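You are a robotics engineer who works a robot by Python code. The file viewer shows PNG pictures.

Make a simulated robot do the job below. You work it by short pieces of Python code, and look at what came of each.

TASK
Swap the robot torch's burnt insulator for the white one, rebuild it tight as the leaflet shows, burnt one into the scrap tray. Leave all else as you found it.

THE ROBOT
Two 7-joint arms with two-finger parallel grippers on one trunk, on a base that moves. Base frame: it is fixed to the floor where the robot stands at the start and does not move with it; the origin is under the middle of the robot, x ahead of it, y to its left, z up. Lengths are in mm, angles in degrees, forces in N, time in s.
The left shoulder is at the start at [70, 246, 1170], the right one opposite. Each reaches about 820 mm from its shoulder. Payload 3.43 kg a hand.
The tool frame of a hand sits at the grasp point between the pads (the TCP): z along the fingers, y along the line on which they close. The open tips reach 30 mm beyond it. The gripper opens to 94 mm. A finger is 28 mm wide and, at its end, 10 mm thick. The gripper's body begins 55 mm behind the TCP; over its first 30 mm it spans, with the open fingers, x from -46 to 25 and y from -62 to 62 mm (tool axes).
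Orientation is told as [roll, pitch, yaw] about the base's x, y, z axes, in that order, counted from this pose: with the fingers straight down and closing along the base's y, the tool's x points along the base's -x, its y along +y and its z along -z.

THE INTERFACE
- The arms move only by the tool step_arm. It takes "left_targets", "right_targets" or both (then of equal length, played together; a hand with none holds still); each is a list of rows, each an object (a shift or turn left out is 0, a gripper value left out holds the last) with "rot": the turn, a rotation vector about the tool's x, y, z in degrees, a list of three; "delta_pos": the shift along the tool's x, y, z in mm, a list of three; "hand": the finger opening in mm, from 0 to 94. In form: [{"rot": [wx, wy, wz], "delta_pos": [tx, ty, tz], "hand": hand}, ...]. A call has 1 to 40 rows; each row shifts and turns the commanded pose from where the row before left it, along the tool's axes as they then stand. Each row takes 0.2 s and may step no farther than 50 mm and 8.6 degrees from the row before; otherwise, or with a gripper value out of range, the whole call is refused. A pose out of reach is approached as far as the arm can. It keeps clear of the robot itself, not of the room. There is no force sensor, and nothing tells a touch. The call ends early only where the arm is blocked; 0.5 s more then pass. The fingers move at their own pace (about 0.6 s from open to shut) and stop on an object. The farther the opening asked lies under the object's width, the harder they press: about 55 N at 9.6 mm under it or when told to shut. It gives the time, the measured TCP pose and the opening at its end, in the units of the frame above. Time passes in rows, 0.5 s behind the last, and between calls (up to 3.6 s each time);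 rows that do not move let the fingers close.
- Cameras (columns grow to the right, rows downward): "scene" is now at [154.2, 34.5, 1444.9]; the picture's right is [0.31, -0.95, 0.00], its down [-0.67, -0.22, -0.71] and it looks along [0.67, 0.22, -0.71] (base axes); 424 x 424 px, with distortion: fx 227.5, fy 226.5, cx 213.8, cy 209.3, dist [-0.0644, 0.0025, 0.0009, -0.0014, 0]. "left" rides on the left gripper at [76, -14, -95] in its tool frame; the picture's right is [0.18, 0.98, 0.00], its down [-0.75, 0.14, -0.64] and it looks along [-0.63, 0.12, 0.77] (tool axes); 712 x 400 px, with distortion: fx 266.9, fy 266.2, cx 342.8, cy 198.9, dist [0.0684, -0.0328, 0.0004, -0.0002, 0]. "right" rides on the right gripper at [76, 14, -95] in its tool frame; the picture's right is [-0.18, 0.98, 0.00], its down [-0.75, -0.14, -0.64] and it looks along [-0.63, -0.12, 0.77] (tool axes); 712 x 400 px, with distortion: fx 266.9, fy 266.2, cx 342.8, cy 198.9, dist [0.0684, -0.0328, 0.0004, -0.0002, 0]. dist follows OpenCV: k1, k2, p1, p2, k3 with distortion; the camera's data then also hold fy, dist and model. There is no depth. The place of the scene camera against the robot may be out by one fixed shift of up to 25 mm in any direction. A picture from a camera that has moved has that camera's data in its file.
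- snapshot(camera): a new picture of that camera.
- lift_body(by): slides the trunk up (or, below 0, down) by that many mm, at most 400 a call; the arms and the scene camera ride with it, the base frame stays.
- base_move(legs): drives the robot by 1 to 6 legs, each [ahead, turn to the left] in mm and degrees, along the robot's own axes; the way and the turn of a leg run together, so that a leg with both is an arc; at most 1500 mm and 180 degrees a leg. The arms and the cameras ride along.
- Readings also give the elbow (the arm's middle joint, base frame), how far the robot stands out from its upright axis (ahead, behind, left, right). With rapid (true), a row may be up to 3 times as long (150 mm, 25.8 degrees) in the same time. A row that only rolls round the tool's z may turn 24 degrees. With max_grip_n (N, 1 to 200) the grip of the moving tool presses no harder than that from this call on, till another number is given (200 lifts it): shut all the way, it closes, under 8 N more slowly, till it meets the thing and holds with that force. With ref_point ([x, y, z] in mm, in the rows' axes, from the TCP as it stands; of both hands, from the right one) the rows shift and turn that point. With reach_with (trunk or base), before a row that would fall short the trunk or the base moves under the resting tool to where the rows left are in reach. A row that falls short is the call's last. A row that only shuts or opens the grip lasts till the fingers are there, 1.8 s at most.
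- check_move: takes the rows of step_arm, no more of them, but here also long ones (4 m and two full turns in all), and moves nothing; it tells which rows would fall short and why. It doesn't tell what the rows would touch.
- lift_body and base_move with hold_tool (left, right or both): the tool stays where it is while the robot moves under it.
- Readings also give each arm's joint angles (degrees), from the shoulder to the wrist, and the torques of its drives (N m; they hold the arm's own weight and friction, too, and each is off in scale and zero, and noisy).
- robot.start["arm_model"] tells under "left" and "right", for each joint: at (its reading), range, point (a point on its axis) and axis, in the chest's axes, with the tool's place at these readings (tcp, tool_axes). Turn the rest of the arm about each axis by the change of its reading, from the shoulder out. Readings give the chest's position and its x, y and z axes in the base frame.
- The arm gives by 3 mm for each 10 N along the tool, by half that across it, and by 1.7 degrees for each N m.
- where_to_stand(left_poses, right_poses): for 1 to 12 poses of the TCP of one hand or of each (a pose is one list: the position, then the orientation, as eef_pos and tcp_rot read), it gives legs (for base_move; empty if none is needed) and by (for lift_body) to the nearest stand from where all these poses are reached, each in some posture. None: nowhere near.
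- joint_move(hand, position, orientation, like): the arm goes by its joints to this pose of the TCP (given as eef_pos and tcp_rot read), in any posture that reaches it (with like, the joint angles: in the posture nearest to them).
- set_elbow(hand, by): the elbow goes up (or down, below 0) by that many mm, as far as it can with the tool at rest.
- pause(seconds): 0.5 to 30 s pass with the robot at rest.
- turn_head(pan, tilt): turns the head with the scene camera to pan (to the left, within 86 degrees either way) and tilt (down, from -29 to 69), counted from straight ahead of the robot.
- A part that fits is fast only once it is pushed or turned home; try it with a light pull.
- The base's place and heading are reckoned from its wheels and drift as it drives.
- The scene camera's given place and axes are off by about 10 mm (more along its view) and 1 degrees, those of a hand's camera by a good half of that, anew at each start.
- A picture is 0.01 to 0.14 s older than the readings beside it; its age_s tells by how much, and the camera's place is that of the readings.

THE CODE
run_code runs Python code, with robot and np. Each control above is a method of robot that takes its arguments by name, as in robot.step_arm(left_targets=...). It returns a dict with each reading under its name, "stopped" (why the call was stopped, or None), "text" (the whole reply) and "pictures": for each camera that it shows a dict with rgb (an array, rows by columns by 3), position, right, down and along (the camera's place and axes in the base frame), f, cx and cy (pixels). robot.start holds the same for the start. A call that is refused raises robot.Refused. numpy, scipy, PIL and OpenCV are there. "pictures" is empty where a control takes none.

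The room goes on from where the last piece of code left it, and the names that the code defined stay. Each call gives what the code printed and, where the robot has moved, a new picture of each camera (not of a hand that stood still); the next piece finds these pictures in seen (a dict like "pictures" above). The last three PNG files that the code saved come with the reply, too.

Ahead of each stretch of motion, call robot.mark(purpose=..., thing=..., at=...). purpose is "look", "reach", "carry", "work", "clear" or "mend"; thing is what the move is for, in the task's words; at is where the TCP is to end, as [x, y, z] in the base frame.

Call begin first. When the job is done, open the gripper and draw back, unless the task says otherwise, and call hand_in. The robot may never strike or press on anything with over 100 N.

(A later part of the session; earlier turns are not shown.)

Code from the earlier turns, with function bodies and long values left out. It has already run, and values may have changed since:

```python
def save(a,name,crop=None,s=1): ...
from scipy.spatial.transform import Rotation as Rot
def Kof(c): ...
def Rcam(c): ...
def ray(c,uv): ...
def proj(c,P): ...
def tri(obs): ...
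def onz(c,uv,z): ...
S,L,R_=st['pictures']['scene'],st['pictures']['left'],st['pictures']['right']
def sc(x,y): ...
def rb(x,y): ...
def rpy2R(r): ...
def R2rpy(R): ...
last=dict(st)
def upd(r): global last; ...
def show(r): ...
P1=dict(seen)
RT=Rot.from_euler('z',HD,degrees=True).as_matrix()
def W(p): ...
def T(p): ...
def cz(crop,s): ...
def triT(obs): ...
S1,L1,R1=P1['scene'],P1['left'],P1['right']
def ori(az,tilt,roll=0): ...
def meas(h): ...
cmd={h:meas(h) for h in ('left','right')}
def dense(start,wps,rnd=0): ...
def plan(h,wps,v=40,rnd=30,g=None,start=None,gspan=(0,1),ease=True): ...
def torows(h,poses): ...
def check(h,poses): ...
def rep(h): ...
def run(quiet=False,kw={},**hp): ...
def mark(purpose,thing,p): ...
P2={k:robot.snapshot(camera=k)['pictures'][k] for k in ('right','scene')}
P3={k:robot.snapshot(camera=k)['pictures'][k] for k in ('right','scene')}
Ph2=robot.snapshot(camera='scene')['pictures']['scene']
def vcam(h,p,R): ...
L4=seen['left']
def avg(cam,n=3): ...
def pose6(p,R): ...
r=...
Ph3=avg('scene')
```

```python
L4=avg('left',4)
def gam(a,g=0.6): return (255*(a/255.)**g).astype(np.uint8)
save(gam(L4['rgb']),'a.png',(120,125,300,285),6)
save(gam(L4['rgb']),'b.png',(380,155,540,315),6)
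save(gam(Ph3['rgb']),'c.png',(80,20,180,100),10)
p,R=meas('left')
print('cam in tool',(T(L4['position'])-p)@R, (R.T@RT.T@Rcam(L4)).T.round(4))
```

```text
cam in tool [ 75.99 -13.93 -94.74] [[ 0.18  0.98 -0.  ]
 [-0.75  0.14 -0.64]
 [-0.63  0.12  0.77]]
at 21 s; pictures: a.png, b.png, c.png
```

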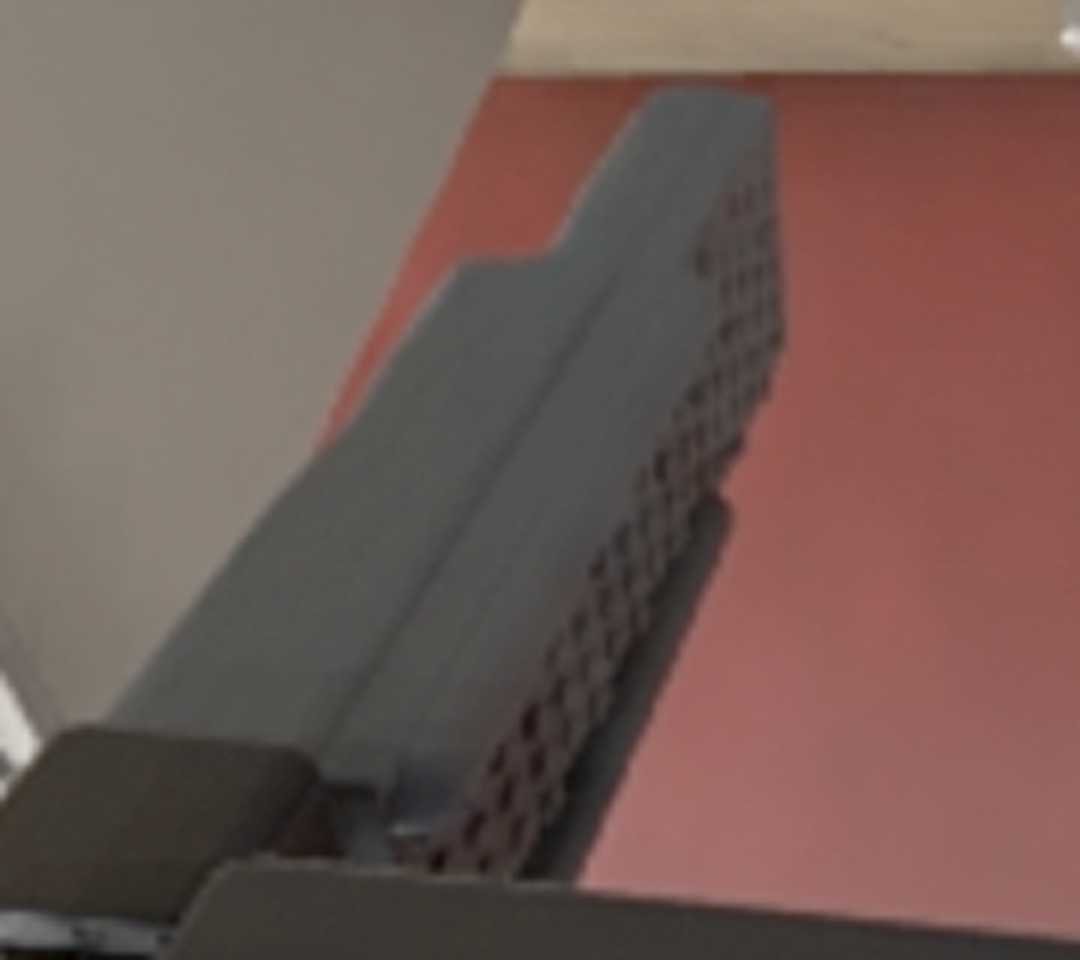

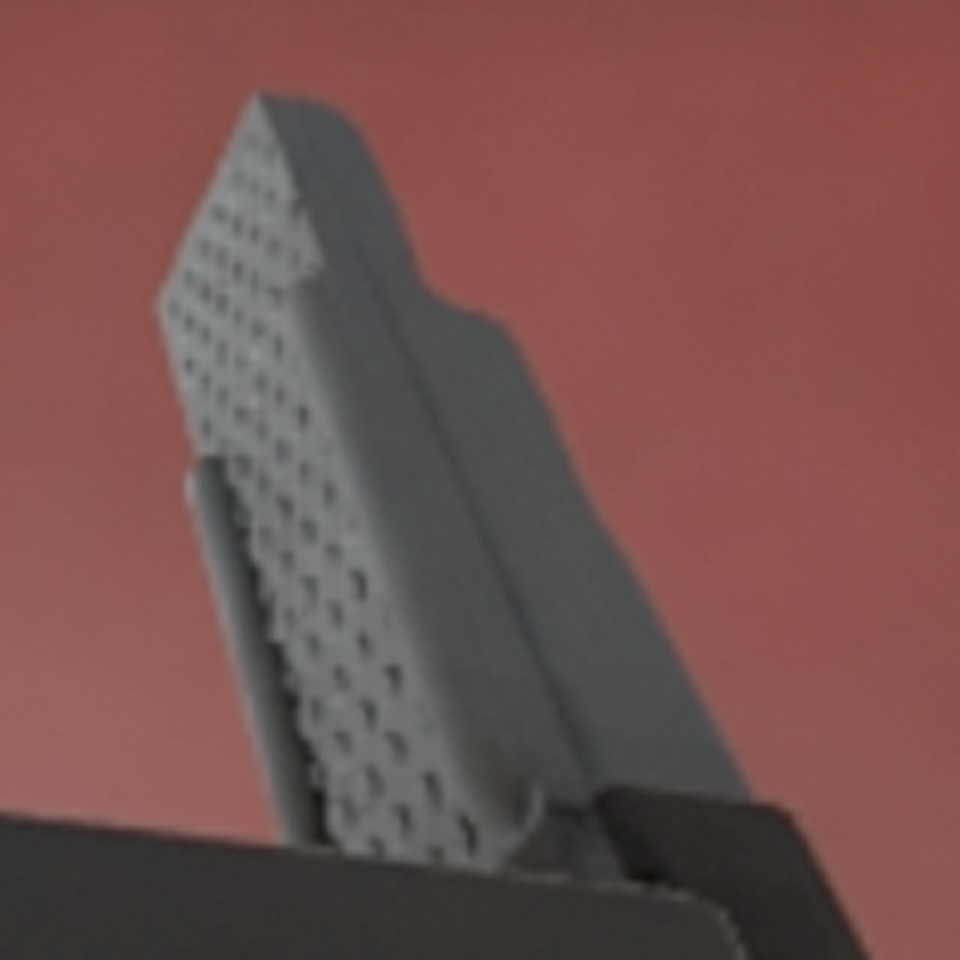

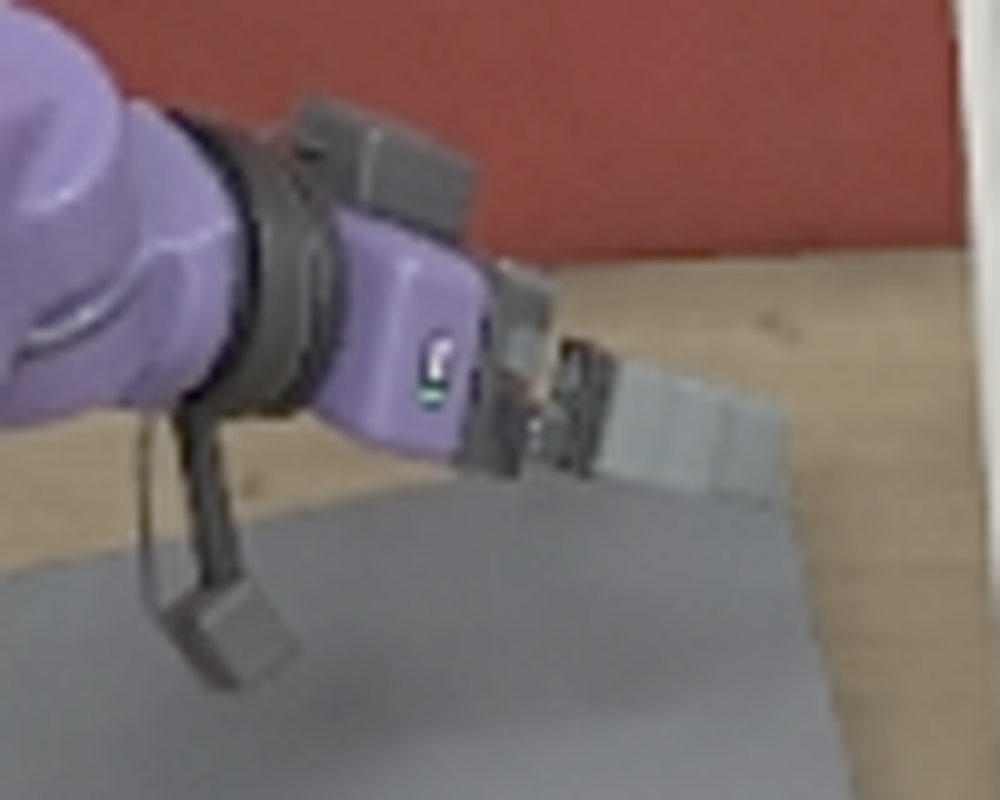

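```python
np.set_printoptions(precision=3)
p,R=meas('left'); RcL=R.T@RT.T@Rcam(L4); u_,_,vt=np.linalg.svd(RcL); RcL=u_@vt; print(RcL.T)
RcR=np.diag([1,-1,1.])@RcL@np.diag([-1,1,1.]); print(RcR.T)
NOM={'left':(np.array([76,-14,-95.]),RcL),'right':(np.array([76,14,-95.]),RcR)}
def toolcam(h,d=np.zeros(6)):
    c=dict(L4);Rc=NOM[h][1]@Rot.from_rotvec(d[3:],degrees=True).as_matrix();c.update(position=NOM[h][0]+d[:3],right=Rc[:,0],down=Rc[:,1],along=Rc[:,2]);return c
def ony(c,uv,y):
    o,d=ray(c,uv); return o+d*(y-o[1])/d[1]
a=cz((120,125),6);b=cz((380,155),6);tc=toolcam('left')
for q in [(773,98),(788,345),(715,490),(695,255)]: print(ony(tc,a(*q),-47))
for q in [(257,92),(156,305),(200,455),(322,268)]: print(ony(tc,b(*q),47))
print(proj(tc,[[14,-47,30],[-14,-47,30],[14,47,30],[-14,47,30]]), a(773,98),a(788,345),b(257,92),b(156,305))
Rr=P3['right']
save(gam(P1['right']['rgb']),'a.png',(150,140,290,280),6)
save(gam(P1['right']['rgb']),'b.png',(400,110,540,250),6)
```

```text
[[ 0.184  0.983 -0.   ]
 [-0.753  0.141 -0.642]
 [-0.631  0.118  0.766]]
[[-0.184  0.983  0.   ]
 [-0.753 -0.141 -0.642]
 [-0.631 -0.118  0.766]]
[  7.341 -47.     21.534]
[-18.215 -47.     22.511]
[-16.576 -47.      0.922]
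[  5.942 -47.      0.921]
[-0.657 47.    34.358]
[-29.182  47.     35.163]
[-28.732  47.     12.651]
[-1.518 47.     9.024]
[[252.44  120.352]
 [254.216 168.026]
 [434.812 151.685]
 [415.66  192.386]] (248.41666666666666, 140.91666666666666) (250.91666666666666, 182.08333333333334) (422.4166666666667, 169.91666666666666) (405.5833333333333, 205.41666666666666)
at 21 s; pictures: a.png, b.png
```

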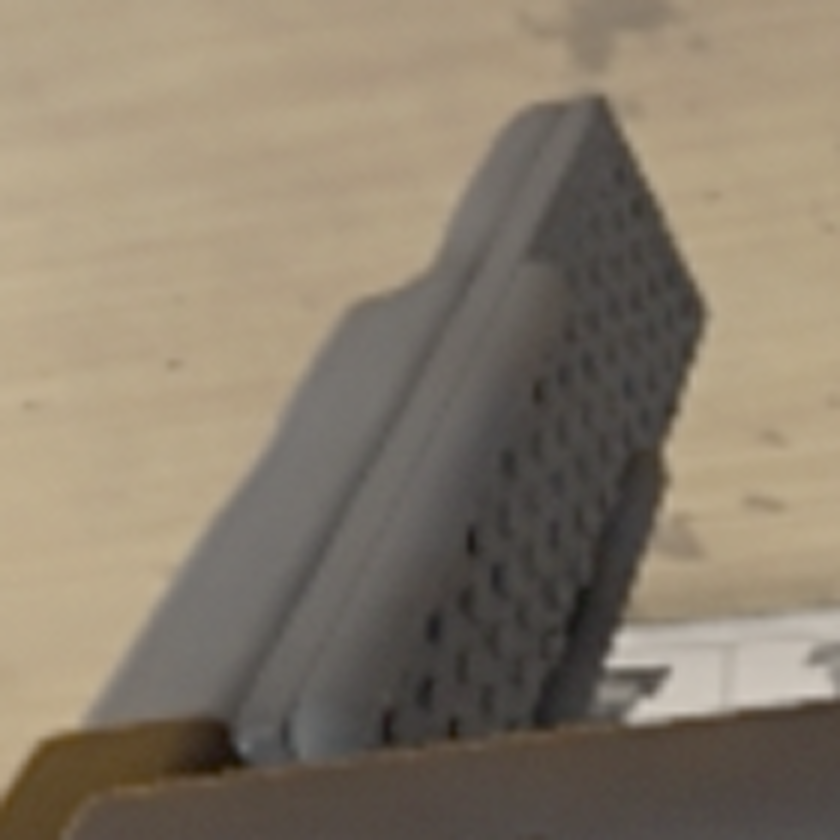

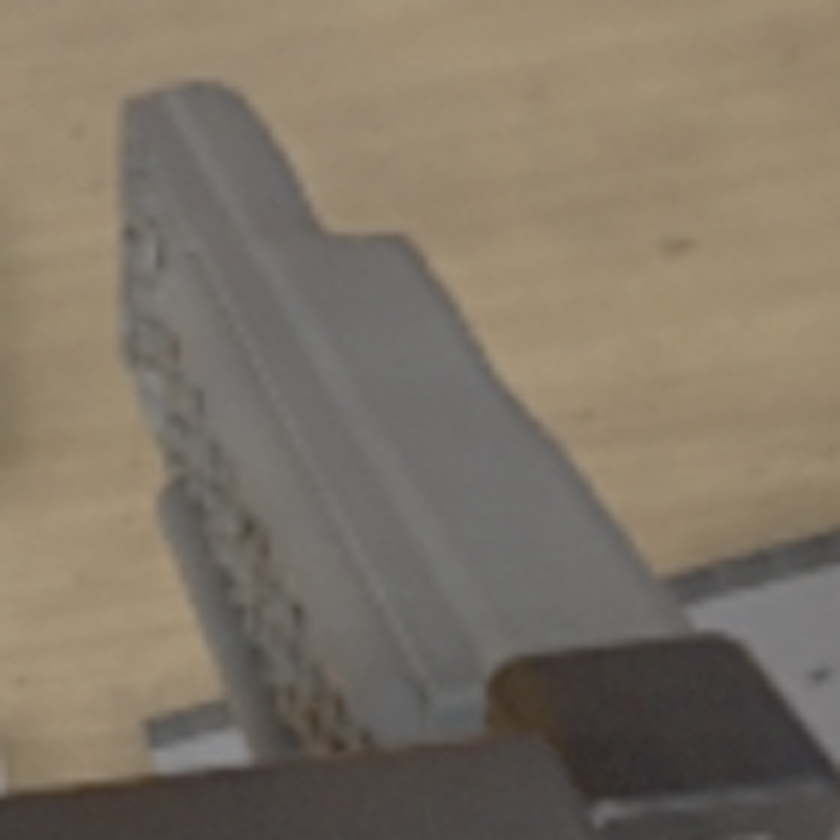

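```python
from scipy.optimize import least_squares
S2,R2,R3=P3['scene'],P2['right'],P3['right']
V={'S0':('scene',S,1),'L0':('left',L,1),'R0':('right',R_,1),'S1':('scene',S1,0),'L1':('left',L1,0),'R1':('right',R1,0),'S2':('scene',S2,0),'R2':('right',R2,0),'R3':('right',R3,0),'L4':('left',L4,0),'H3':('scene',Ph3,0),'H2':('scene',Ph2,0)}
z3=cz((0,0),3); s2=cz((60,100),4); l5=cz((30,180),5); l0=cz((180,60),3); r1=cz((240,120),6); l1=cz((0,150),4)
def flip(crop,s):
    f=cz(crop,s); return lambda x,y:(711-f(x,y)[0],399-f(x,y)[1])
r2=flip((0,100),2.5)
OBS={
'bFL':dict(L0=l0(221,422),R0=rb(307,79),S0=sc(602,609),R1=r1(862,218),L1=(29.5,88.5),S2=s2(498,678),H3=z3(546,466)),
'bBL':dict(L0=l0(265,503),R0=rb(330,178),S0=sc(605,555),R1=r1(884,432),L1=(55,137),S2=s2(506,598),H3=z3(550,406)),
'bFR':dict(R1=r1(436,288),S0=sc(728,598),S2=s2(654,677),H3=z3(666,464)),
'bBR':dict(R1=r1(498,489),S0=sc(725,549),S2=s2(652,597),H3=z3(664,404)),
'stain':dict(L0=l0(260,258),R0=(587,137),R1=(422,82),S2=s2(400,806),H3=z3(482,558),S0=sc(528,702)),
'hole':dict(L0=l0(683,567),L1=l5(1073,198),S2=s2(227,483),H3=z3(319,323),S0=sc(365,494),H2=z3(1113,853)),
'mFR':dict(L0=l0(416,600),R0=rb(510,268),L1=l5(501,122),S2=s2(447,484),H3=z3(499,318)),
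'mBR':dict(R0=rb(635,440),L4=flip((292,220),6)(150,402),S2=s2(428,328),S0=sc(527,378)),
'mFL':dict(L1=l5(1370,92),R1=(619,183),S2=s2(84,548),H3=z3(214,378)),
'mBL':dict(L1=l5(1436,463),R1=(600,262),S2=s2(122,374),H3=z3(218,237),S0=sc(262,428)),
'foot':dict(L1=l5(478,400) ,L4=flip((292,220),6)(822,493)),
'lfTL':dict(L1=l1(53,992),R2=r2(62,163),S2=s2(498,120),S0=sc(578,173)),
'lfBR':dict(R3=r2(1686,622),S2=s2(1013,510),H3=z3(955,340)),
'g1':dict(R2=r2(342,536),R3=r2(284,92),S2=s2(612,279)),
'g2':dict(R2=r2(1478,370),S2=s2(1030,286)),
'g3':dict(R3=r2(253,416),L1=l1(38,362),S2=s2(611,389)),
'g4':dict(R3=r2(1520,247),R2=r2(1590,704),S2=s2(1016,396)),
'g5':dict(R2=r2(45,574),L1=l1(155,632),S2=s2(510,277)),
'g6':dict(R3=r2(922,327),S2=s2(811,392),H3=z3(793,233)),
'nozz':dict(S0=sc(627,314),S2=s2(551,363),H3=z3(580,169),R0=rb(665,868)),
}
del OBS['foot']
a=cz((120,125),6);b=cz((380,155),6);a2=cz((150,140),6);b2=cz((400,110),6)
FING=[('left',94,1,-1,a(773,98)),('left',94,-1,-1,a(788,345)),('left',94,1,1,b(257,92)),('left',94,-1,1,b(156,305)),
      ('right',94,1,-1,a2(602,93)),('right',94,-1,-1,a2(709,315)),('right',94,1,1,b2(126,100)),('right',94,-1,1,b2(122,352))]
CI={'left':0,'right':1,'scene':2}
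def fastproj(c,pos,Rc,P):
    q=(np.atleast_2d(P)-pos)@Rc; x=q[:,0]/q[:,2];y=q[:,1]/q[:,2];k1,k2,p1,p2,_=c['dist'];r2_=x*x+y*y;f=1+k1*r2_+k2*r2_**2
    return np.stack([c['f']*(x*f+2*p1*x*y+p2*(r2_+2*x*x))+c['cx'],c['fy']*(y*f+p1*(r2_+2*y*y)+2*p2*x*y)+c['cy']],1)
def orth(M):
    u,_,vt=np.linalg.svd(M);return u@vt
def corr(kind,c,D):
    Rc=RT.T@orth(Rcam(c)); d=D[CI[kind]]
    return T(c['position'])+Rc@d[:3], Rc@Rot.from_rotvec(d[3:],degrees=True).as_matrix()
def solve(verbose=True):
    global DC,PT,FP,BO
    names=list(OBS); vn=list(V); ng=max(v[2] for v in V.values())
    P0=np.array([PT[n] if n in PT else T(tri([(V[k][1],uv) for k,uv in OBS[n].items()])[0]) for n in names])
    byv={k:([i for i,n in enumerate(names) if k in OBS[n]],np.array([OBS[n][k] for n in names if k in OBS[n]])) for k in vn}
    def unpack(x): return x[:18].reshape(3,6),x[18:22],x[22:22+3*ng].reshape(ng,3),x[22+3*ng:22+3*ng+6*len(vn)].reshape(-1,6),x[22+3*ng+6*len(vn):].reshape(-1,3)
    def f(x,info=False):
        D,fp,bo,dv,P=unpack(x);res=[];out={}
        for j,k in enumerate(vn):
            kind,c,g=V[k];idx,uv=byv[k]
            if not idx: continue
            pos,Rc=corr(kind,c,D); pos=pos+dv[j,:3];Rc=Rot.from_rotvec(dv[j,3:],degrees=True).as_matrix()@Rc
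            if g: Rz=Rot.from_euler('z',bo[g-1,2],degrees=True).as_matrix();pos=Rz@pos+[bo[g-1,0],bo[g-1,1],0];Rc=Rz@Rc
            e=fastproj(c,pos,Rc,P[idx])-uv;res.append(e.ravel()/0.6);out[k]=(idx,e)
        fe=[]
        for h,g,sx,sy,uv in FING:
            d=D[CI[h]];Rc=NOM[h][1];e=fastproj(L4,NOM[h][0]+Rc@d[:3],Rc@Rot.from_rotvec(d[3:],degrees=True).as_matrix(),[fp[3]+sx*(13+fp[0]),sy*(g/2+fp[1]),30+fp[2]])[0]-uv;res.append(e/0.5);fe.append(e)
        if info: return out,fe
        res+=[(D/np.array([[5,5,5,.6,.6,.6]]*2+[[12,12,15,1,1,1]])).ravel(),fp/[1.5,2,.7,.5],(bo/[8,8,1]).ravel(),(dv/[.5,.5,.5,.08,.08,.08]).ravel()]
        return np.concatenate(res)
    x0=np.concatenate([DC.ravel(),FP,np.zeros(3*ng+6*len(vn)),P0.ravel()])
    s=least_squares(f,x0,loss='soft_l1',f_scale=2); DC,FP,BO,dv,P=unpack(s.x); PT=dict(zip(names,P))
    if verbose:
        out,fe=f(s.x,True); sd=np.sqrt(np.diag(np.linalg.pinv(s.jac.T@s.jac)))
        print('DC',DC,'\nsd',sd[:18].reshape(3,6),'\nFP',FP,'BO',BO); print('finger err',np.array(fe).round(1).tolist())
        for k,(idx,e) in out.items(): print(k,len(idx),'rms %.2f'%np.sqrt((e**2).mean()),[(names[i],q.round(1).tolist()) for i,q in zip(idx,e) if np.abs(q).max()>1.3][:6])
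DC=np.zeros((3,6));FP=np.zeros(4);PT={}
solve()
for n,p in PT.items(): print(n,p)
```

```text
DC [[  4.348  -8.506 -10.578  -0.279   0.033  -0.079]
 [  3.402   0.333 -12.262  -0.158   0.068   0.241]
 [  4.758   6.931   3.288  -0.157  -1.049   0.843]] 
sd [[0.567 0.916 1.991 0.212 0.186 0.113]
 [0.556 0.923 1.985 0.191 0.166 0.112]
 [2.037 2.986 1.577 0.231 0.172 0.11 ]] 
FP [ 0.739  1.094 -0.106 -0.053] BO [[-1.172  0.022 -0.41 ]]
finger err [[0.3, 0.3], [-0.3, 0.4], [-0.3, -0.3], [0.2, -0.4], [0.0, 0.2], [-0.1, -0.1], [-0.2, -0.4], [0.3, 0.1]]
S0 10 rms 0.36 []
L0 5 rms 0.36 []
R0 6 rms 0.18 []
L1 9 rms 0.31 []
R1 7 rms 0.22 []
S2 19 rms 0.37 []
R2 5 rms 0.10 []
R3 5 rms 0.11 []
L4 1 rms 0.19 []
H3 12 rms 0.51 [('g6', [1.7, -0.3])]
H2 1 rms 0.39 []
bFL [482.281  91.521 876.209]
bBL [550.763  91.434 875.816]
bFR [484.562 -16.603 872.225]
bBR [553.38  -16.87  871.186]
stain [395.44  148.819 861.125]
hole [667.604 340.417 878.382]
mFR [668.228 152.835 874.287]
mBR [882.928 204.018 874.838]
mFL [600.634 440.81  875.375]
mBL [809.749 490.349 877.31 ]
lfTL [ 812.327   94.868 1125.072]
lfBR [ 641.951 -320.426  858.731]
g1 [ 750.334   11.893 1021.568]
g2 [ 735.146 -316.547 1018.33 ]
g3 [703.564  12.382 948.014]
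g4 [ 685.175 -308.117  945.691]
g5 [ 752.281   88.344 1023.483]
g6 [ 696.866 -147.323  945.084]
nozz [ 519.282   37.413 1130.49 ]
at 21 s; pictures: none, as the robot has not moved
```

```python
LEVEL=[['bFL','bBL','bFR','bBR'],['hole','mFR','mBR','mFL','mBL'],['stain']]
EXTRA=[]
def solve(verbose=True):
    global DC,PT,FP,BO,DV
    names=list(OBS); vn=list(V); ng=max(v[2] for v in V.values())
    P0=np.array([PT[n] if n in PT else ctri([(V[k][0],V[k][1],uv) for k,uv in OBS[n].items()])[0] for n in names])
    byv={k:([i for i,n in enumerate(names) if k in OBS[n]],np.array([OBS[n][k] for n in names if k in OBS[n]])) for k in vn}
    lv=[[names.index(n) for n in l if n in names] for l in LEVEL]
    base={k:(T(V[k][1]['position']),RT.T@orth(Rcam(V[k][1]))) for k in vn}
    def unpack(x): return x[:18].reshape(3,6),x[18:22],x[22:22+3*ng].reshape(ng,3),x[22+3*ng:22+3*ng+6*len(vn)].reshape(-1,6),x[22+3*ng+6*len(vn):].reshape(-1,3)
    def f(x,info=False):
        D,fp,bo,dv,P=unpack(x);res=[];out={}
        RD=Rot.from_rotvec(D[:,3:],degrees=True).as_matrix();Rv=Rot.from_rotvec(dv[:,3:],degrees=True).as_matrix()
        for j,k in enumerate(vn):
            kind,c,g=V[k];idx,uv=byv[k]
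            if not idx: continue
            p0,Rb=base[k];pos=p0+Rb@D[CI[kind],:3]+dv[j,:3];Rc=Rv[j]@Rb@RD[CI[kind]]
            if g:
                t=np.radians(bo[g-1,2]);Rz=np.array([[np.cos(t),-np.sin(t),0],[np.sin(t),np.cos(t),0],[0,0,1]]);pos=Rz@pos+[bo[g-1,0],bo[g-1,1],0];Rc=Rz@Rc
            e=fastproj(c,pos,Rc,P[idx])-uv;res.append(e.ravel()/0.5);out[k]=(idx,e)
        fe=[]
        for h,g,sx,sy,uv in FING:
            d=D[CI[h]];Rc=NOM[h][1];e=fastproj(L4,NOM[h][0]+Rc@d[:3],Rc@RD[CI[h]],[fp[3]+sx*(13+fp[0]),sy*(g/2+fp[1]),30+fp[2]])[0]-uv;res.append(e/0.5);fe.append(e)
        if info: return out,fe
        for l in lv: res.append((P[l,2]-P[l,2].mean())/0.3)
        res+=[(D/np.array([[5,5,8,.6,.6,.6]]*2+[[12,12,15,1,1,1]])).ravel(),fp/[1.5,1,.7,.5],(bo/[8,8,1]).ravel(),(dv/[.5,.5,.5,.08,.08,.08]).ravel()]
        return np.concatenate(res)
    x0=np.concatenate([DC.ravel(),FP,np.zeros(3*ng+6*len(vn)),P0.ravel()])
    s=least_squares(f,x0,loss='soft_l1',f_scale=2,max_nfev=40); DC,FP,BO,dv,P=unpack(s.x); PT=dict(zip(names,P)); DV=dict(zip(vn,dv))
    if verbose:
        out,fe=f(s.x,True); sd=np.sqrt(np.diag(np.linalg.pinv(s.jac.T@s.jac)))
        print('DC',DC,'\nsd',sd[:12].reshape(2,6),'\nFP',FP,'BO',BO); print('finger err',np.abs(fe).max().round(1))
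        print([(k,len(idx),round(float(np.sqrt((e**2).mean())),2),[(names[i],q.round(1).tolist()) for i,q in zip(idx,e) if np.abs(q).max()>1.3][:4]) for k,(idx,e) in out.items()])
def cray(kind,c,uv):
    pos,Rc=corr(kind,c,DC); o,d=ray(c,uv); return pos,Rc@(orth(Rcam(c)).T@d)
def conz(kind,c,uv,z):
    o,d=cray(kind,c,uv); return o+d*(z-o[2])/d[2]
def ctri(obs):
    A=np.zeros((3,3));b=np.zeros(3);rs=[]
    for kind,c,uv in obs:
        o,d=cray(kind,c,uv);M=np.eye(3)-np.outer(d,d);A+=M;b+=M@o;rs.append((o,M))
    P=np.linalg.solve(A,b); return P,[round(float(np.linalg.norm(M@(P-o))),1) for o,M in rs]
def cproj(kind,c,P):
    pos,Rc=corr(kind,c,DC); return fastproj(c,pos,Rc,np.array(P,float))
solve()
for n in ['bFL','bBR','stain','hole','mFR','mBR','lfTL','lfBR','nozz']: print(n,PT[n])
f4=flip((292,220),6); zt=PT['stain'][2]
for hh in (14,16,18,20): print(hh,conz('left',L4,f4(668,275),zt+hh))
print('near bottom',conz('left',L4,f4(660,374),zt),'foot',conz('left',L4,f4(826,505),zt),'back',conz('left',L4,f4(800,260),zt))
```

```text
DC [[  4.373  -8.283 -11.3    -0.23    0.035  -0.081]
 [  3.673   0.51  -12.942  -0.138  -0.017   0.218]
 [  3.782   6.952   3.708  -0.167  -0.966   0.852]] 
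sd [[0.498 0.806 1.326 0.174 0.162 0.103]
 [0.458 0.781 1.293 0.154 0.133 0.104]] 
FP [ 0.787  1.277 -0.206 -0.021] BO [[-0.793 -0.888 -0.307]]
finger err 0.5
[('S0', 10, 0.37, []), ('L0', 5, 0.36, []), ('R0', 6, 0.15, []), ('L1', 9, 0.33, []), ('R1', 7, 0.26, []), ('S2', 19, 0.38, []), ('R2', 5, 0.09, []), ('R3', 5, 0.1, []), ('L4', 1, 0.17, []), ('H3', 12, 0.52, [('g6', [1.7, -0.3])]), ('H2', 1, 0.41, [])]
bFL [482.141  91.292 876.138]
bBR [549.345 -16.506 876.062]
stain [395.091 148.524 861.488]
hole [670.616 340.803 875.006]
mFR [667.556 152.968 874.8  ]
mBR [882.314 204.303 874.862]
lfTL [ 812.129   94.995 1125.097]
lfBR [ 640.814 -319.897  859.675]
nozz [ 518.507   37.456 1130.852]
14 [935.215  61.193 875.488]
16 [928.737  67.132 877.488]
18 [922.26   73.071 879.488]
20 [915.782  79.009 881.488]
near bottom [914.753  78.385 861.488] foot [854.082  93.952 861.488] back [992.042 -39.586 861.488]
at 21 s; pictures: none, as the robot has not moved
```

```python
for q in [(300,631),(636,628),(1000,624)]: print('edge',conz('scene',Ph3,z3(*q),861))
for z in (1250,1000,861,800,300): print('chest sight line',conz('scene',Ph3,z3(636,857),z),conz('scene',Ph3,z3(100,848),z))
for z in (200,300,400): print('base',conz('scene',Ph3,z3(650,811),z))
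for q in [(247,80),(376,107),(359,180),(250,163)]: print('tray',conz('left',L1,q,895))
```

```text
edge [325.765 303.456 861.   ]
edge [323.79   11.562 861.   ]
edge [ 322.719 -300.275  861.   ]
chest sight line [ 121.41     0.792 1250.   ] [ 122.445  120.208 1250.   ]
chest sight line [ 131.929    8.194 1000.   ] [ 134.686  326.336 1000.   ]
chest sight line [137.777  12.309 861.   ] [141.493 440.943 861.   ]
chest sight line [140.344  14.115 800.   ] [144.48  491.239 800.   ]
chest sight line [161.382  28.918 300.   ] [168.963 903.495 300.   ]
base [241.399   7.578 200.   ]
base [230.875   6.642 300.   ]
base [220.351   5.706 400.   ]
tray [414.232 360.882 895.   ]
tray [415.975 516.947 895.   ]
tray [529.92  521.624 895.   ]
tray [530.154 359.63  895.   ]
at 21 s; pictures: none, as the robot has not moved
```

```python
mark('reach','white insulator',cmd['left'][0])
upd(robot.turn_head(pan=0,tilt=50))
r=upd(robot.base_move(legs=[[160,0]],hold_tool='both'))
print(r['stopped'],r['robot x, y, heading'],T(list(r['robot x, y, heading'][:2])+[0]),r['chest position'])
rep('left');rep('right')
```

```text
None [361.2, 142.0, 23.0] [160.459  -2.538   0.   ] [359.0, 145.1, 1171.4]
left t 26.0 pos [782.031 224.595 961.4  ] err [ 1.861 -2.95  -0.755] roterr [0.153 0.1   0.129] grip 93.9 q [132.3, 27.2, 9.1, 98.0, 77.7, -20.9, -123.0] tq [12.81, -3.51, 6.19, -4.81, 0.11, -0.43, 0.0]
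right t 26.0 pos [ 661.719 -151.968  974.4  ] err [ 0.589 -2.968  0.66 ] roterr [-0.032  0.1    0.249] grip 94.0 q [140.5, 24.9, 30.3, 125.3, 56.6, 45.5, -89.3] tq [11.32, -0.39, 5.96, -3.47, -0.36, -0.03, -0.06]
at 26 s; pictures: scene
```

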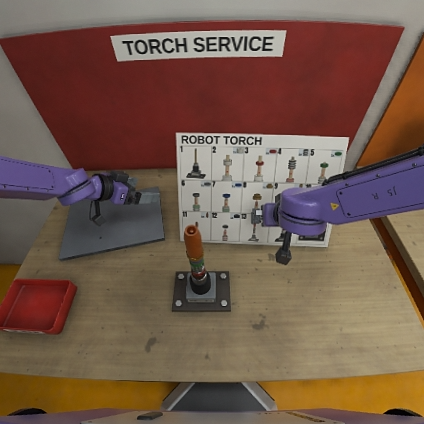

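```python
cmd={h:meas(h) for h in cmd}
Rg=ori(-43,45); pg=np.array([917,78,895.]); pre=pg-55*Rg[:,2]
ps=plan('left',[(pre,Rg)],g=56,v=35)
ck=robot.check_move(left_targets=torows('left',ps+[(pg,Rg,None)][:0]+plan('left',[(pg,Rg)],start=(pre,Rg))));print(ck['text'])
mark('reach','white insulator',pg)
if 'every row' in ck['text']:
    run(left=ps); L5=avg('left'); save(gam(L5['rgb'],.8)[::-1,::-1],'a.png',(220,120,520,370),5)
    print(cproj('left',L5,[[925,70,879],[925,70,861]]))
```

```text
every row is in reach
left t 28.0 pos [888.501 105.042 935.2  ] err [-0.056  0.518  1.309] roterr [-0.158 -0.1    0.141] grip 56.1 q [111.8, -2.8, 4.8, 59.8, 67.5, -31.8, -79.9] tq [15.84, -0.44, 1.16, -7.07, 0.16, -0.07, -0.02]
[[337.527 134.513]
 [340.837 109.927]]
at 28 s; pictures: scene, left, a.png
```

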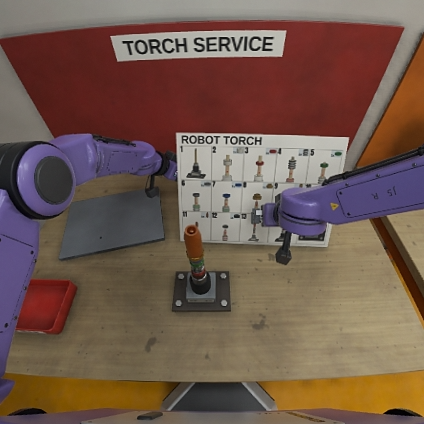

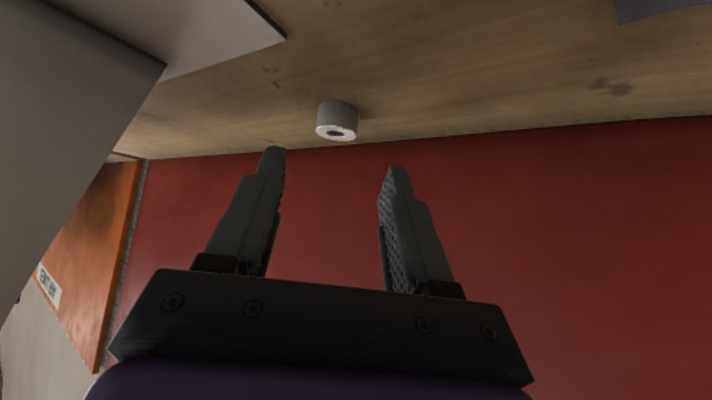

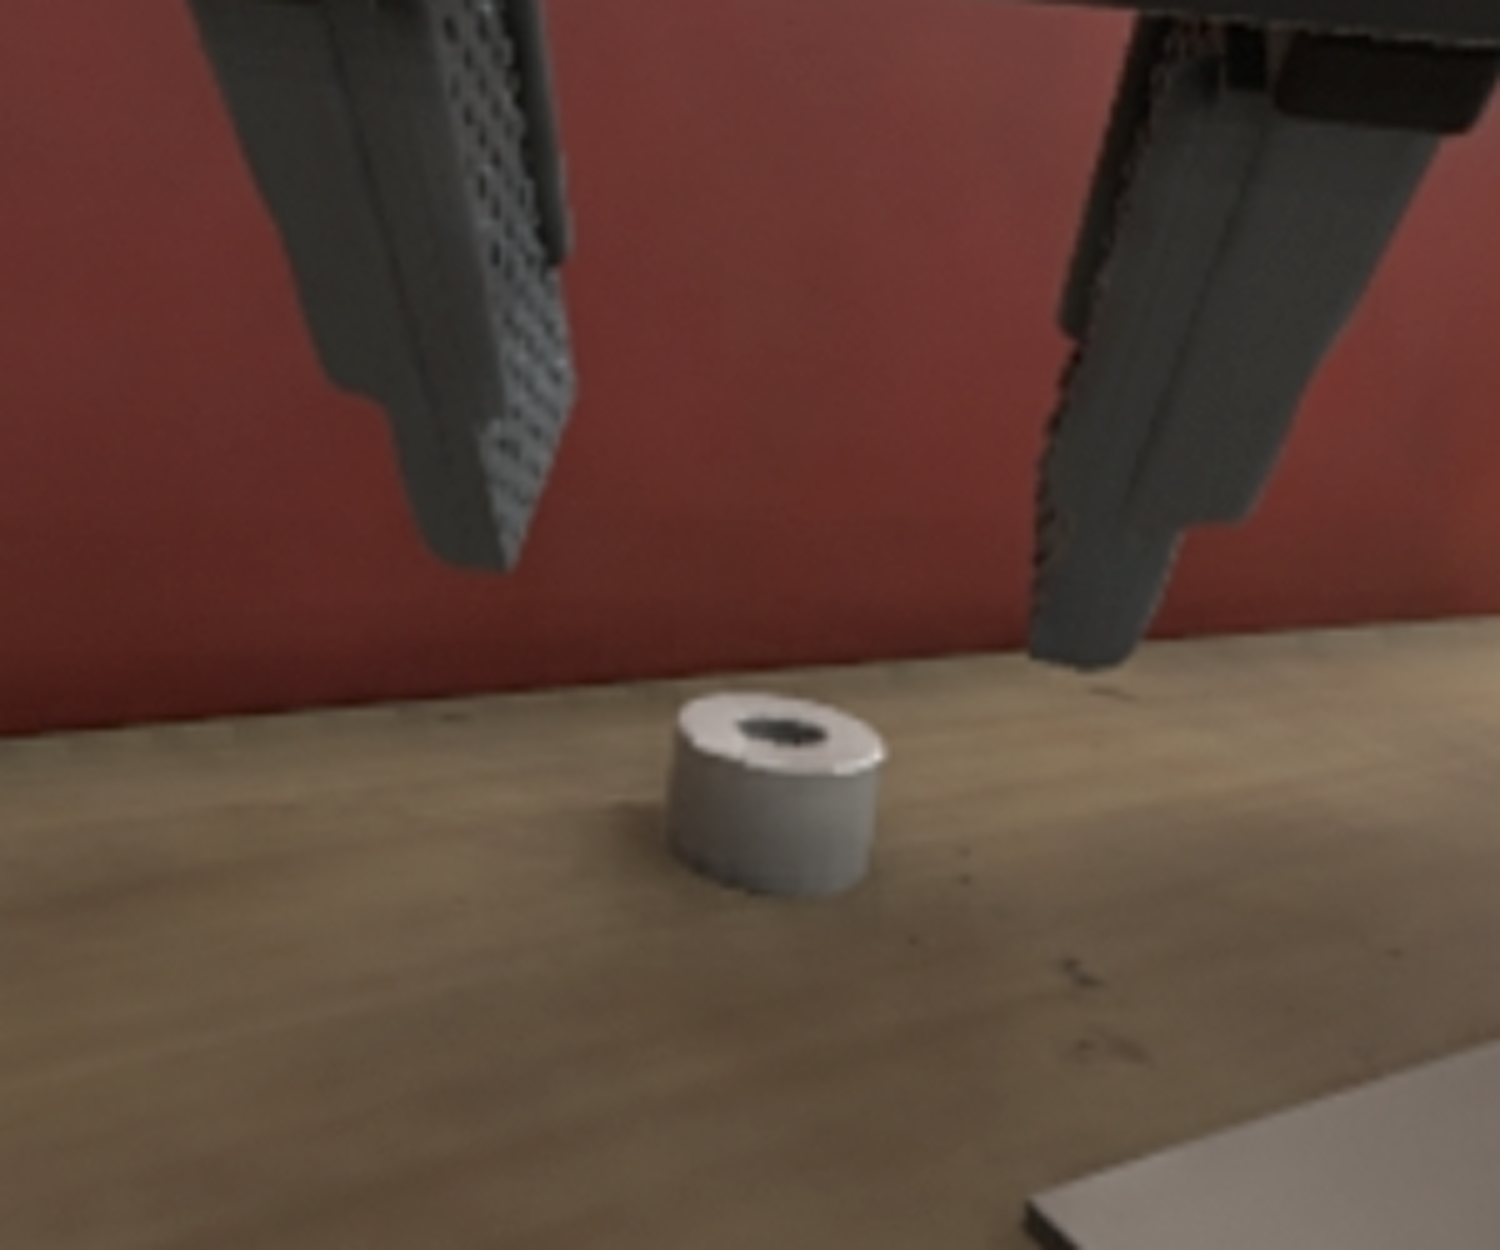

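```python
f5=flip((220,120),5)
FING+=[('left',56.1,1,1,f5(510,572)),('left',56.1,-1,1,f5(578,380)),('left',56.1,1,-1,f5(1029,656))]
V['L5']=('left',L5,2)
OBS['foot']=dict(L4=f4(822,493),L5=f5(1027,1203)); OBS['ins']=dict(L4=f4(668,275),L5=f5(783,731))
OBS['strut']=dict(L4=f4(1203,481),L5=(166.5,64.5)); OBS['footb']=dict(L4=f4(828,506),L5=f5(1026,1226)); OBS['mBR']['L5']=(617.5,24.5)
OBS['sp1']=dict(L4=f4(861,425),L5=f5(1075,968))
LEVEL[2]+=['footb','sp1']
solve()
print({n:PT[n] for n in ['ins','foot','footb','sp1','stain','strut','mBR']})
zt=PT['stain'][2]
nb=conz('left',L5,f5(770,892),zt);print('near bottom',nb)
for hh in (16,17,18,19): 
    print(hh,[conz('left',L5,f5(*q),zt+hh) for q in [(783,731),(678,716),(888,751),(741,724),(827,738)]])
```

```text
DC [[  4.544  -8.508 -10.459  -0.217   0.011  -0.12 ]
 [  3.606   0.334 -11.928  -0.16   -0.009   0.201]
 [  3.833   6.772   4.089  -0.18   -0.949   0.83 ]] 
sd [[0.455 0.749 1.114 0.148 0.157 0.101]
 [0.422 0.756 1.008 0.147 0.125 0.1  ]] 
FP [ 0.747  0.868 -0.41   0.066] BO [[-0.704 -0.537 -0.338]
 [-0.134  3.199 -0.008]]
finger err 2.1
[('S0', 10, 0.36, []), ('L0', 5, 0.35, []), ('R0', 6, 0.17, []), ('L1', 9, 0.34, []), ('R1', 7, 0.26, []), ('S2', 19, 0.37, []), ('R2', 5, 0.09, []), ('R3', 5, 0.1, []), ('L4', 6, 0.26, []), ('H3', 12, 0.52, [('g6', [1.7, -0.3])]), ('H2', 1, 0.5, []), ('L5', 6, 0.1, [])]
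{'ins': array([925.414,  70.032, 877.739]), 'foot': array([854.101,  94.567, 862.902]), 'footb': array([854.222,  93.827, 860.477]), 'sp1': array([884.092,  52.32 , 860.436]), 'stain': array([395.789, 148.399, 860.472]), 'strut': array([838.306,  13.933, 864.584]), 'mBR': array([882.897, 203.884, 874.089])}
near bottom [913.925  75.168 860.472]
16 [array([927.855,  65.079, 876.472]), array([937.304,  77.208, 876.472]), array([916.949,  54.384, 876.472]), array([931.973,  69.678, 876.472]), array([923.698,  60.193, 876.472])]
17 [array([925.58 ,  66.974, 877.472]), array([934.881,  78.914, 877.472]), array([914.843,  56.447, 877.472]), array([929.633,  71.502, 877.472]), array([921.487,  62.165, 877.472])]
18 [array([923.304,  68.87 , 878.472]), array([932.457,  80.62 , 878.472]), array([912.738,  58.509, 878.472]), array([927.293,  73.325, 878.472]), array([919.277,  64.136, 878.472])]
19 [array([921.028,  70.765, 879.472]), array([930.034,  82.325, 879.472]), array([910.633,  60.572, 879.472]), array([924.953,  75.149, 879.472]), array([917.066,  66.108, 879.472])]
at 28 s; pictures: none, as the robot has not moved
```

```python
def hold(h,n=1,g=None): return [(cmd[h][0],cmd[h][1],g)]*n
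def close(h,force,g=0):
    r=run(kw=dict(max_grip_n=force),**{h:hold(h,1,g)}); return r
pg=np.array([916.5,75,893.3])
mark('reach','white insulator',pg)
run(left=plan('left',[(pg,Rg)],v=25,g=46))
L6=avg('left');save(gam(L6['rgb'],.8)[::-1,::-1],'a.png',(270,140,470,290),6)
```

```text
left t 29.5 pos [915.278  76.687 893.7  ] err [-1.222  1.687  0.4  ] roterr [0.071 0.2   0.071] grip 46.5 q [96.6, -7.9, -0.3, 37.3, 63.4, -36.5, -65.9] tq [17.21, 0.17, 0.9, -6.94, 0.29, 0.17, -0.07]
at 30 s; pictures: scene, left, a.png
```

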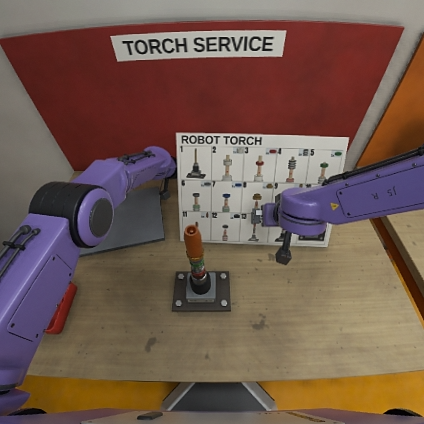

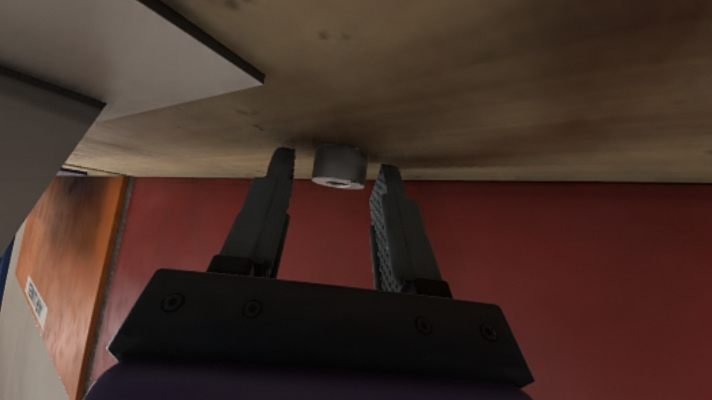

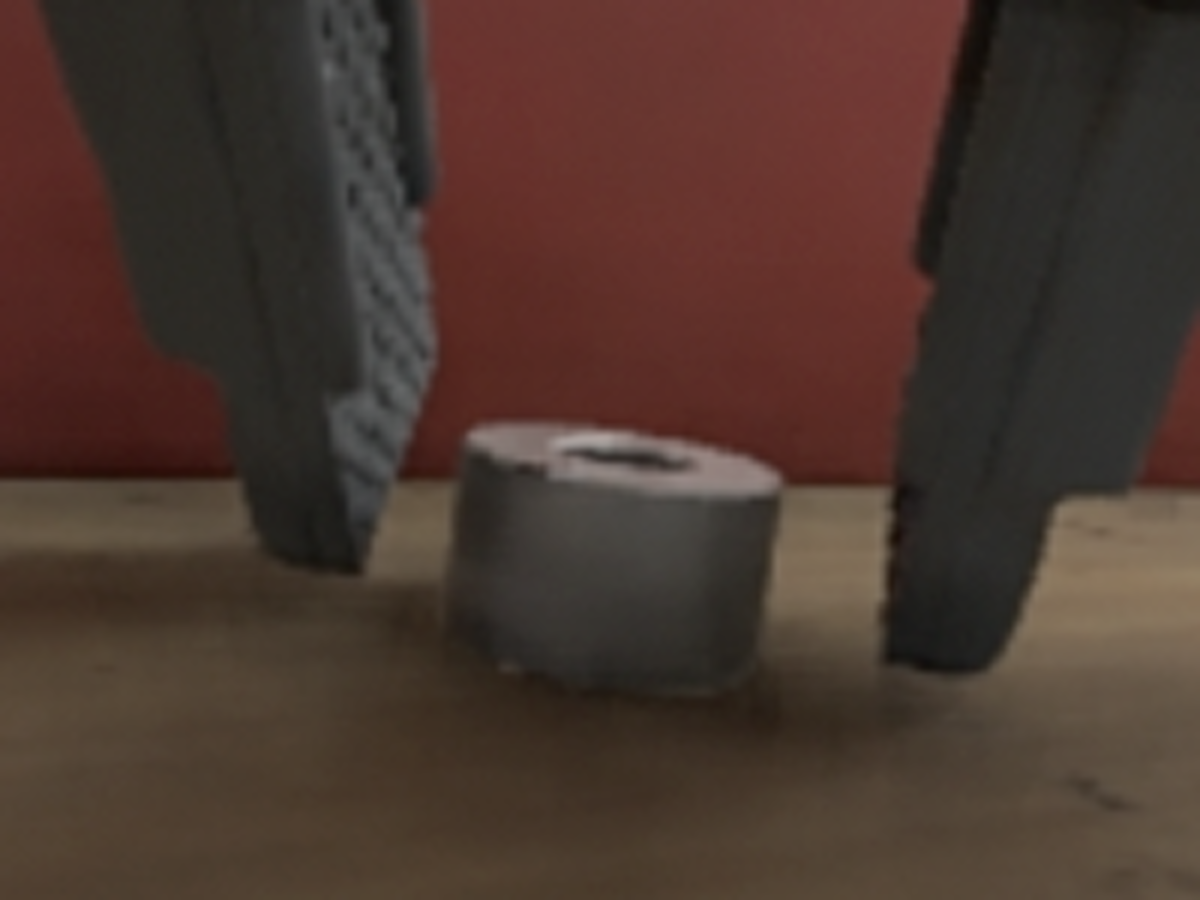

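```python
f6=flip((270,140),6)
P,e=ctri([('left',L5,f5(783,731)),('left',L6,f6(626,459))]);p,R=meas('left');print(P,e,'h',(P-p)@ori(-43,0)[:,2],'y',(P-p)@R[:,1])
V['L6']=('left',L6,2);OBS['ins']['L6']=f6(626,459);OBS['foot']['L6']=(265,75.5);OBS['footb']['L6']=(264,84);OBS['strut']['L6']=(105.5,104)
FING+=[('left',46.5,1,1,f6(362,573)),('left',46.5,-1,1,f6(438,352)),('left',46.5,1,-1,f6(882,662))]
close('left',20)
wi_grip=meas('left')
if last['left_grip_width']>24:
    mark('carry','white insulator',[800,210,935])
    run(left=plan('left',[(pg+[-3,3,18],Rg),(pg-70*Rg[:,2],Rg)],v=25,rnd=12))
    L7=avg('left');save(gam(L7['rgb'],.8)[::-1,::-1],'a.png',(270,140,470,290),6)
```

```text
[925.353  67.342 877.584] [0.1, 0.1] h 13.741697562625212 y 0.06040678861106854
left t 31.5 pos [915.254  76.372 893.5  ] err [-1.246  1.372  0.2  ] roterr [0.071 0.1   0.071] grip 28.1 q [96.5, -7.9, -0.3, 37.2, 63.3, -36.4, -66.0] tq [16.59, 0.25, 0.78, -6.43, 0.23, 0.07, -0.07]
left t 33.0 pos [880.044 107.637 945.2  ] err [-0.255 -1.12   2.403] roterr [-0.058 -0.1    0.141] grip 28.1 q [115.0, -2.6, 4.5, 63.7, 69.1, -31.9, -81.4] tq [16.65, 0.59, 1.21, -6.67, 0.18, -0.07, -0.02]
at 33 s; pictures: scene, left, a.png
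```

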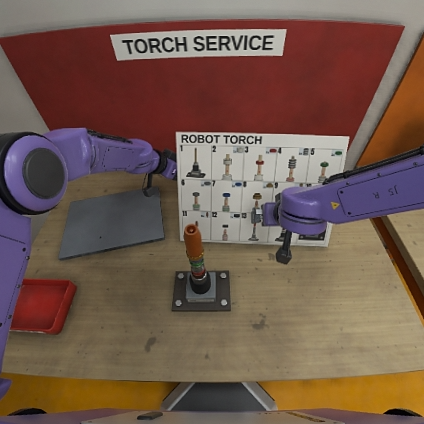

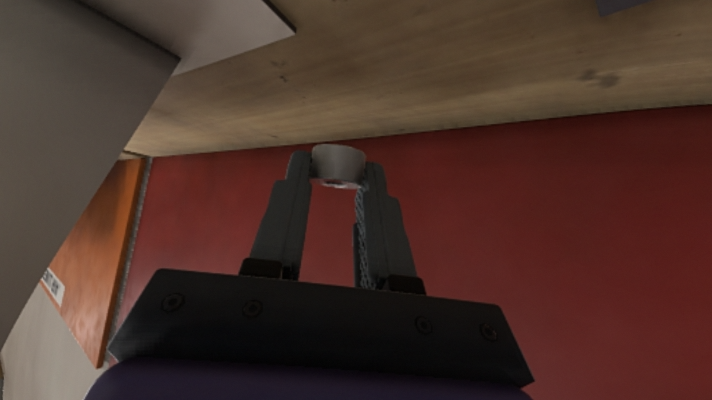

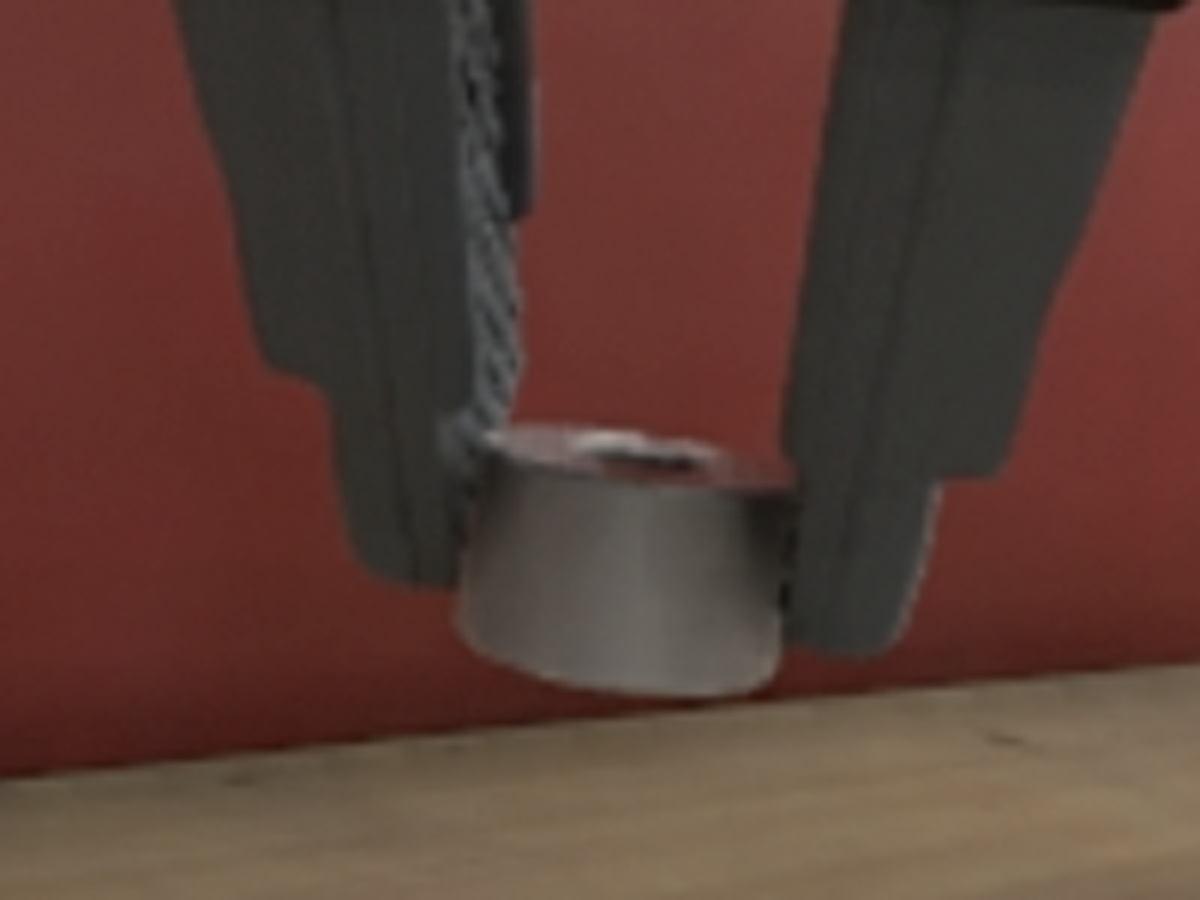

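```python
Rm=ori(-13,45)
mark('carry','white insulator',[758,238,908])
run(left=plan('left',[([850,165,950],ori(-33,45)),([868,238,945],Rm)],rnd=35))
r=upd(robot.base_move(legs=[[-110,0]]))
print(r['stopped'],r['robot x, y, heading'],T(list(r['robot x, y, heading'][:2])+[0]),r['chest position'])
rep('left');rep('right')
```

```text
left t 34.8 pos [867.467 238.223 945.   ] err [-0.533  0.223  0.   ] roterr [-0.129  0.2    0.071] grip 28.1 q [123.0, 11.3, 8.3, 80.4, 78.7, -3.2, -99.0] tq [14.65, -0.87, 3.52, -6.12, 0.0, -0.12, -0.08]
None [255.9, 100.2, 22.9] [47.193 -0.069  0.   ] [254.9, 100.4, 1169.1]
left t 36.4 pos [755.229 240.041 946.6  ] err [-112.771    2.041    1.6  ] roterr [-0.129  0.1    0.071] grip 28.1 q [123.0, 11.3, 8.4, 80.4, 78.7, -3.1, -99.1] tq [15.15, -0.89, 3.67, -6.18, 0.02, -0.06, -0.07]
right t 36.4 pos [ 548.364 -150.221  974.8  ] err [-113.354    1.747    0.4  ] roterr [-0.  -0.1 -0. ] grip 94.0 q [140.7, 24.9, 30.3, 125.3, 56.9, 45.5, -89.6] tq [11.86, -0.08, 5.81, -3.1, -0.53, 0.1, 0.03]
at 36 s; pictures: scene, right, left
```

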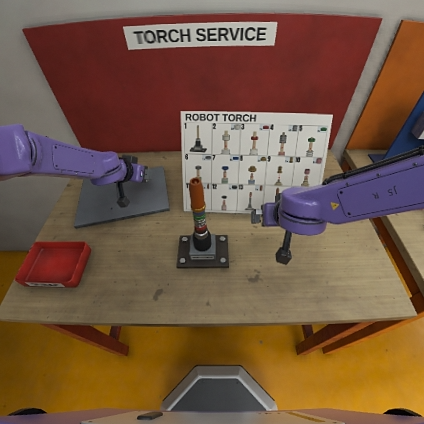

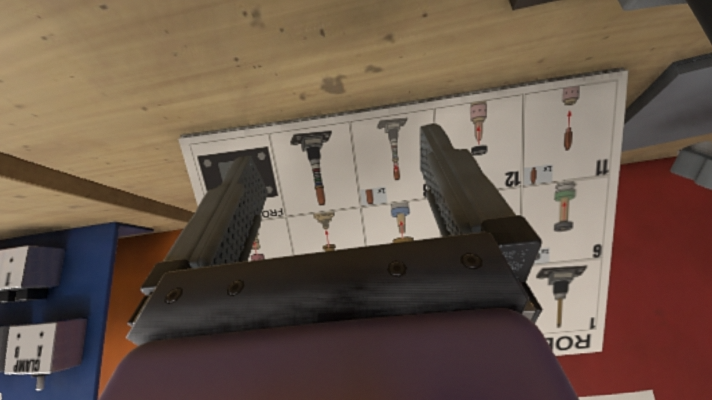

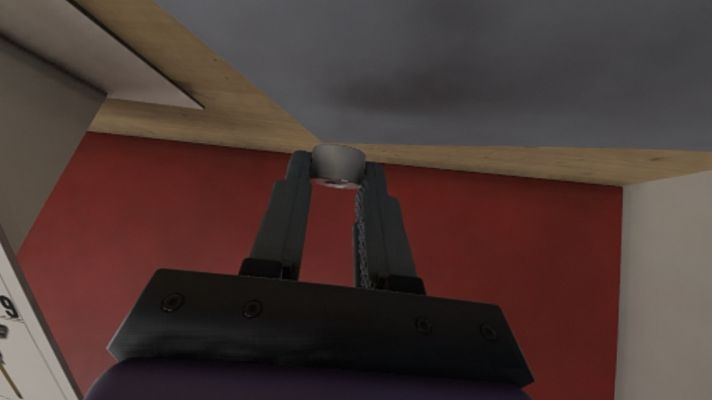

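```python
cmd={h:meas(h) for h in cmd}
L8,R8,S8=avg('left'),avg('right'),avg('scene')
save(gam(L8['rgb'],.7)[::-1,::-1],'a.png',(372,230,652,350),5)
save(gam(R8['rgb'],.8)[::-1,::-1],'b.png',(60,30,560,400),3)
save(S8['rgb'],'c.png',(60,100,340,310),5)
```

```text
at 36 s; pictures: a.png, b.png, c.png
```

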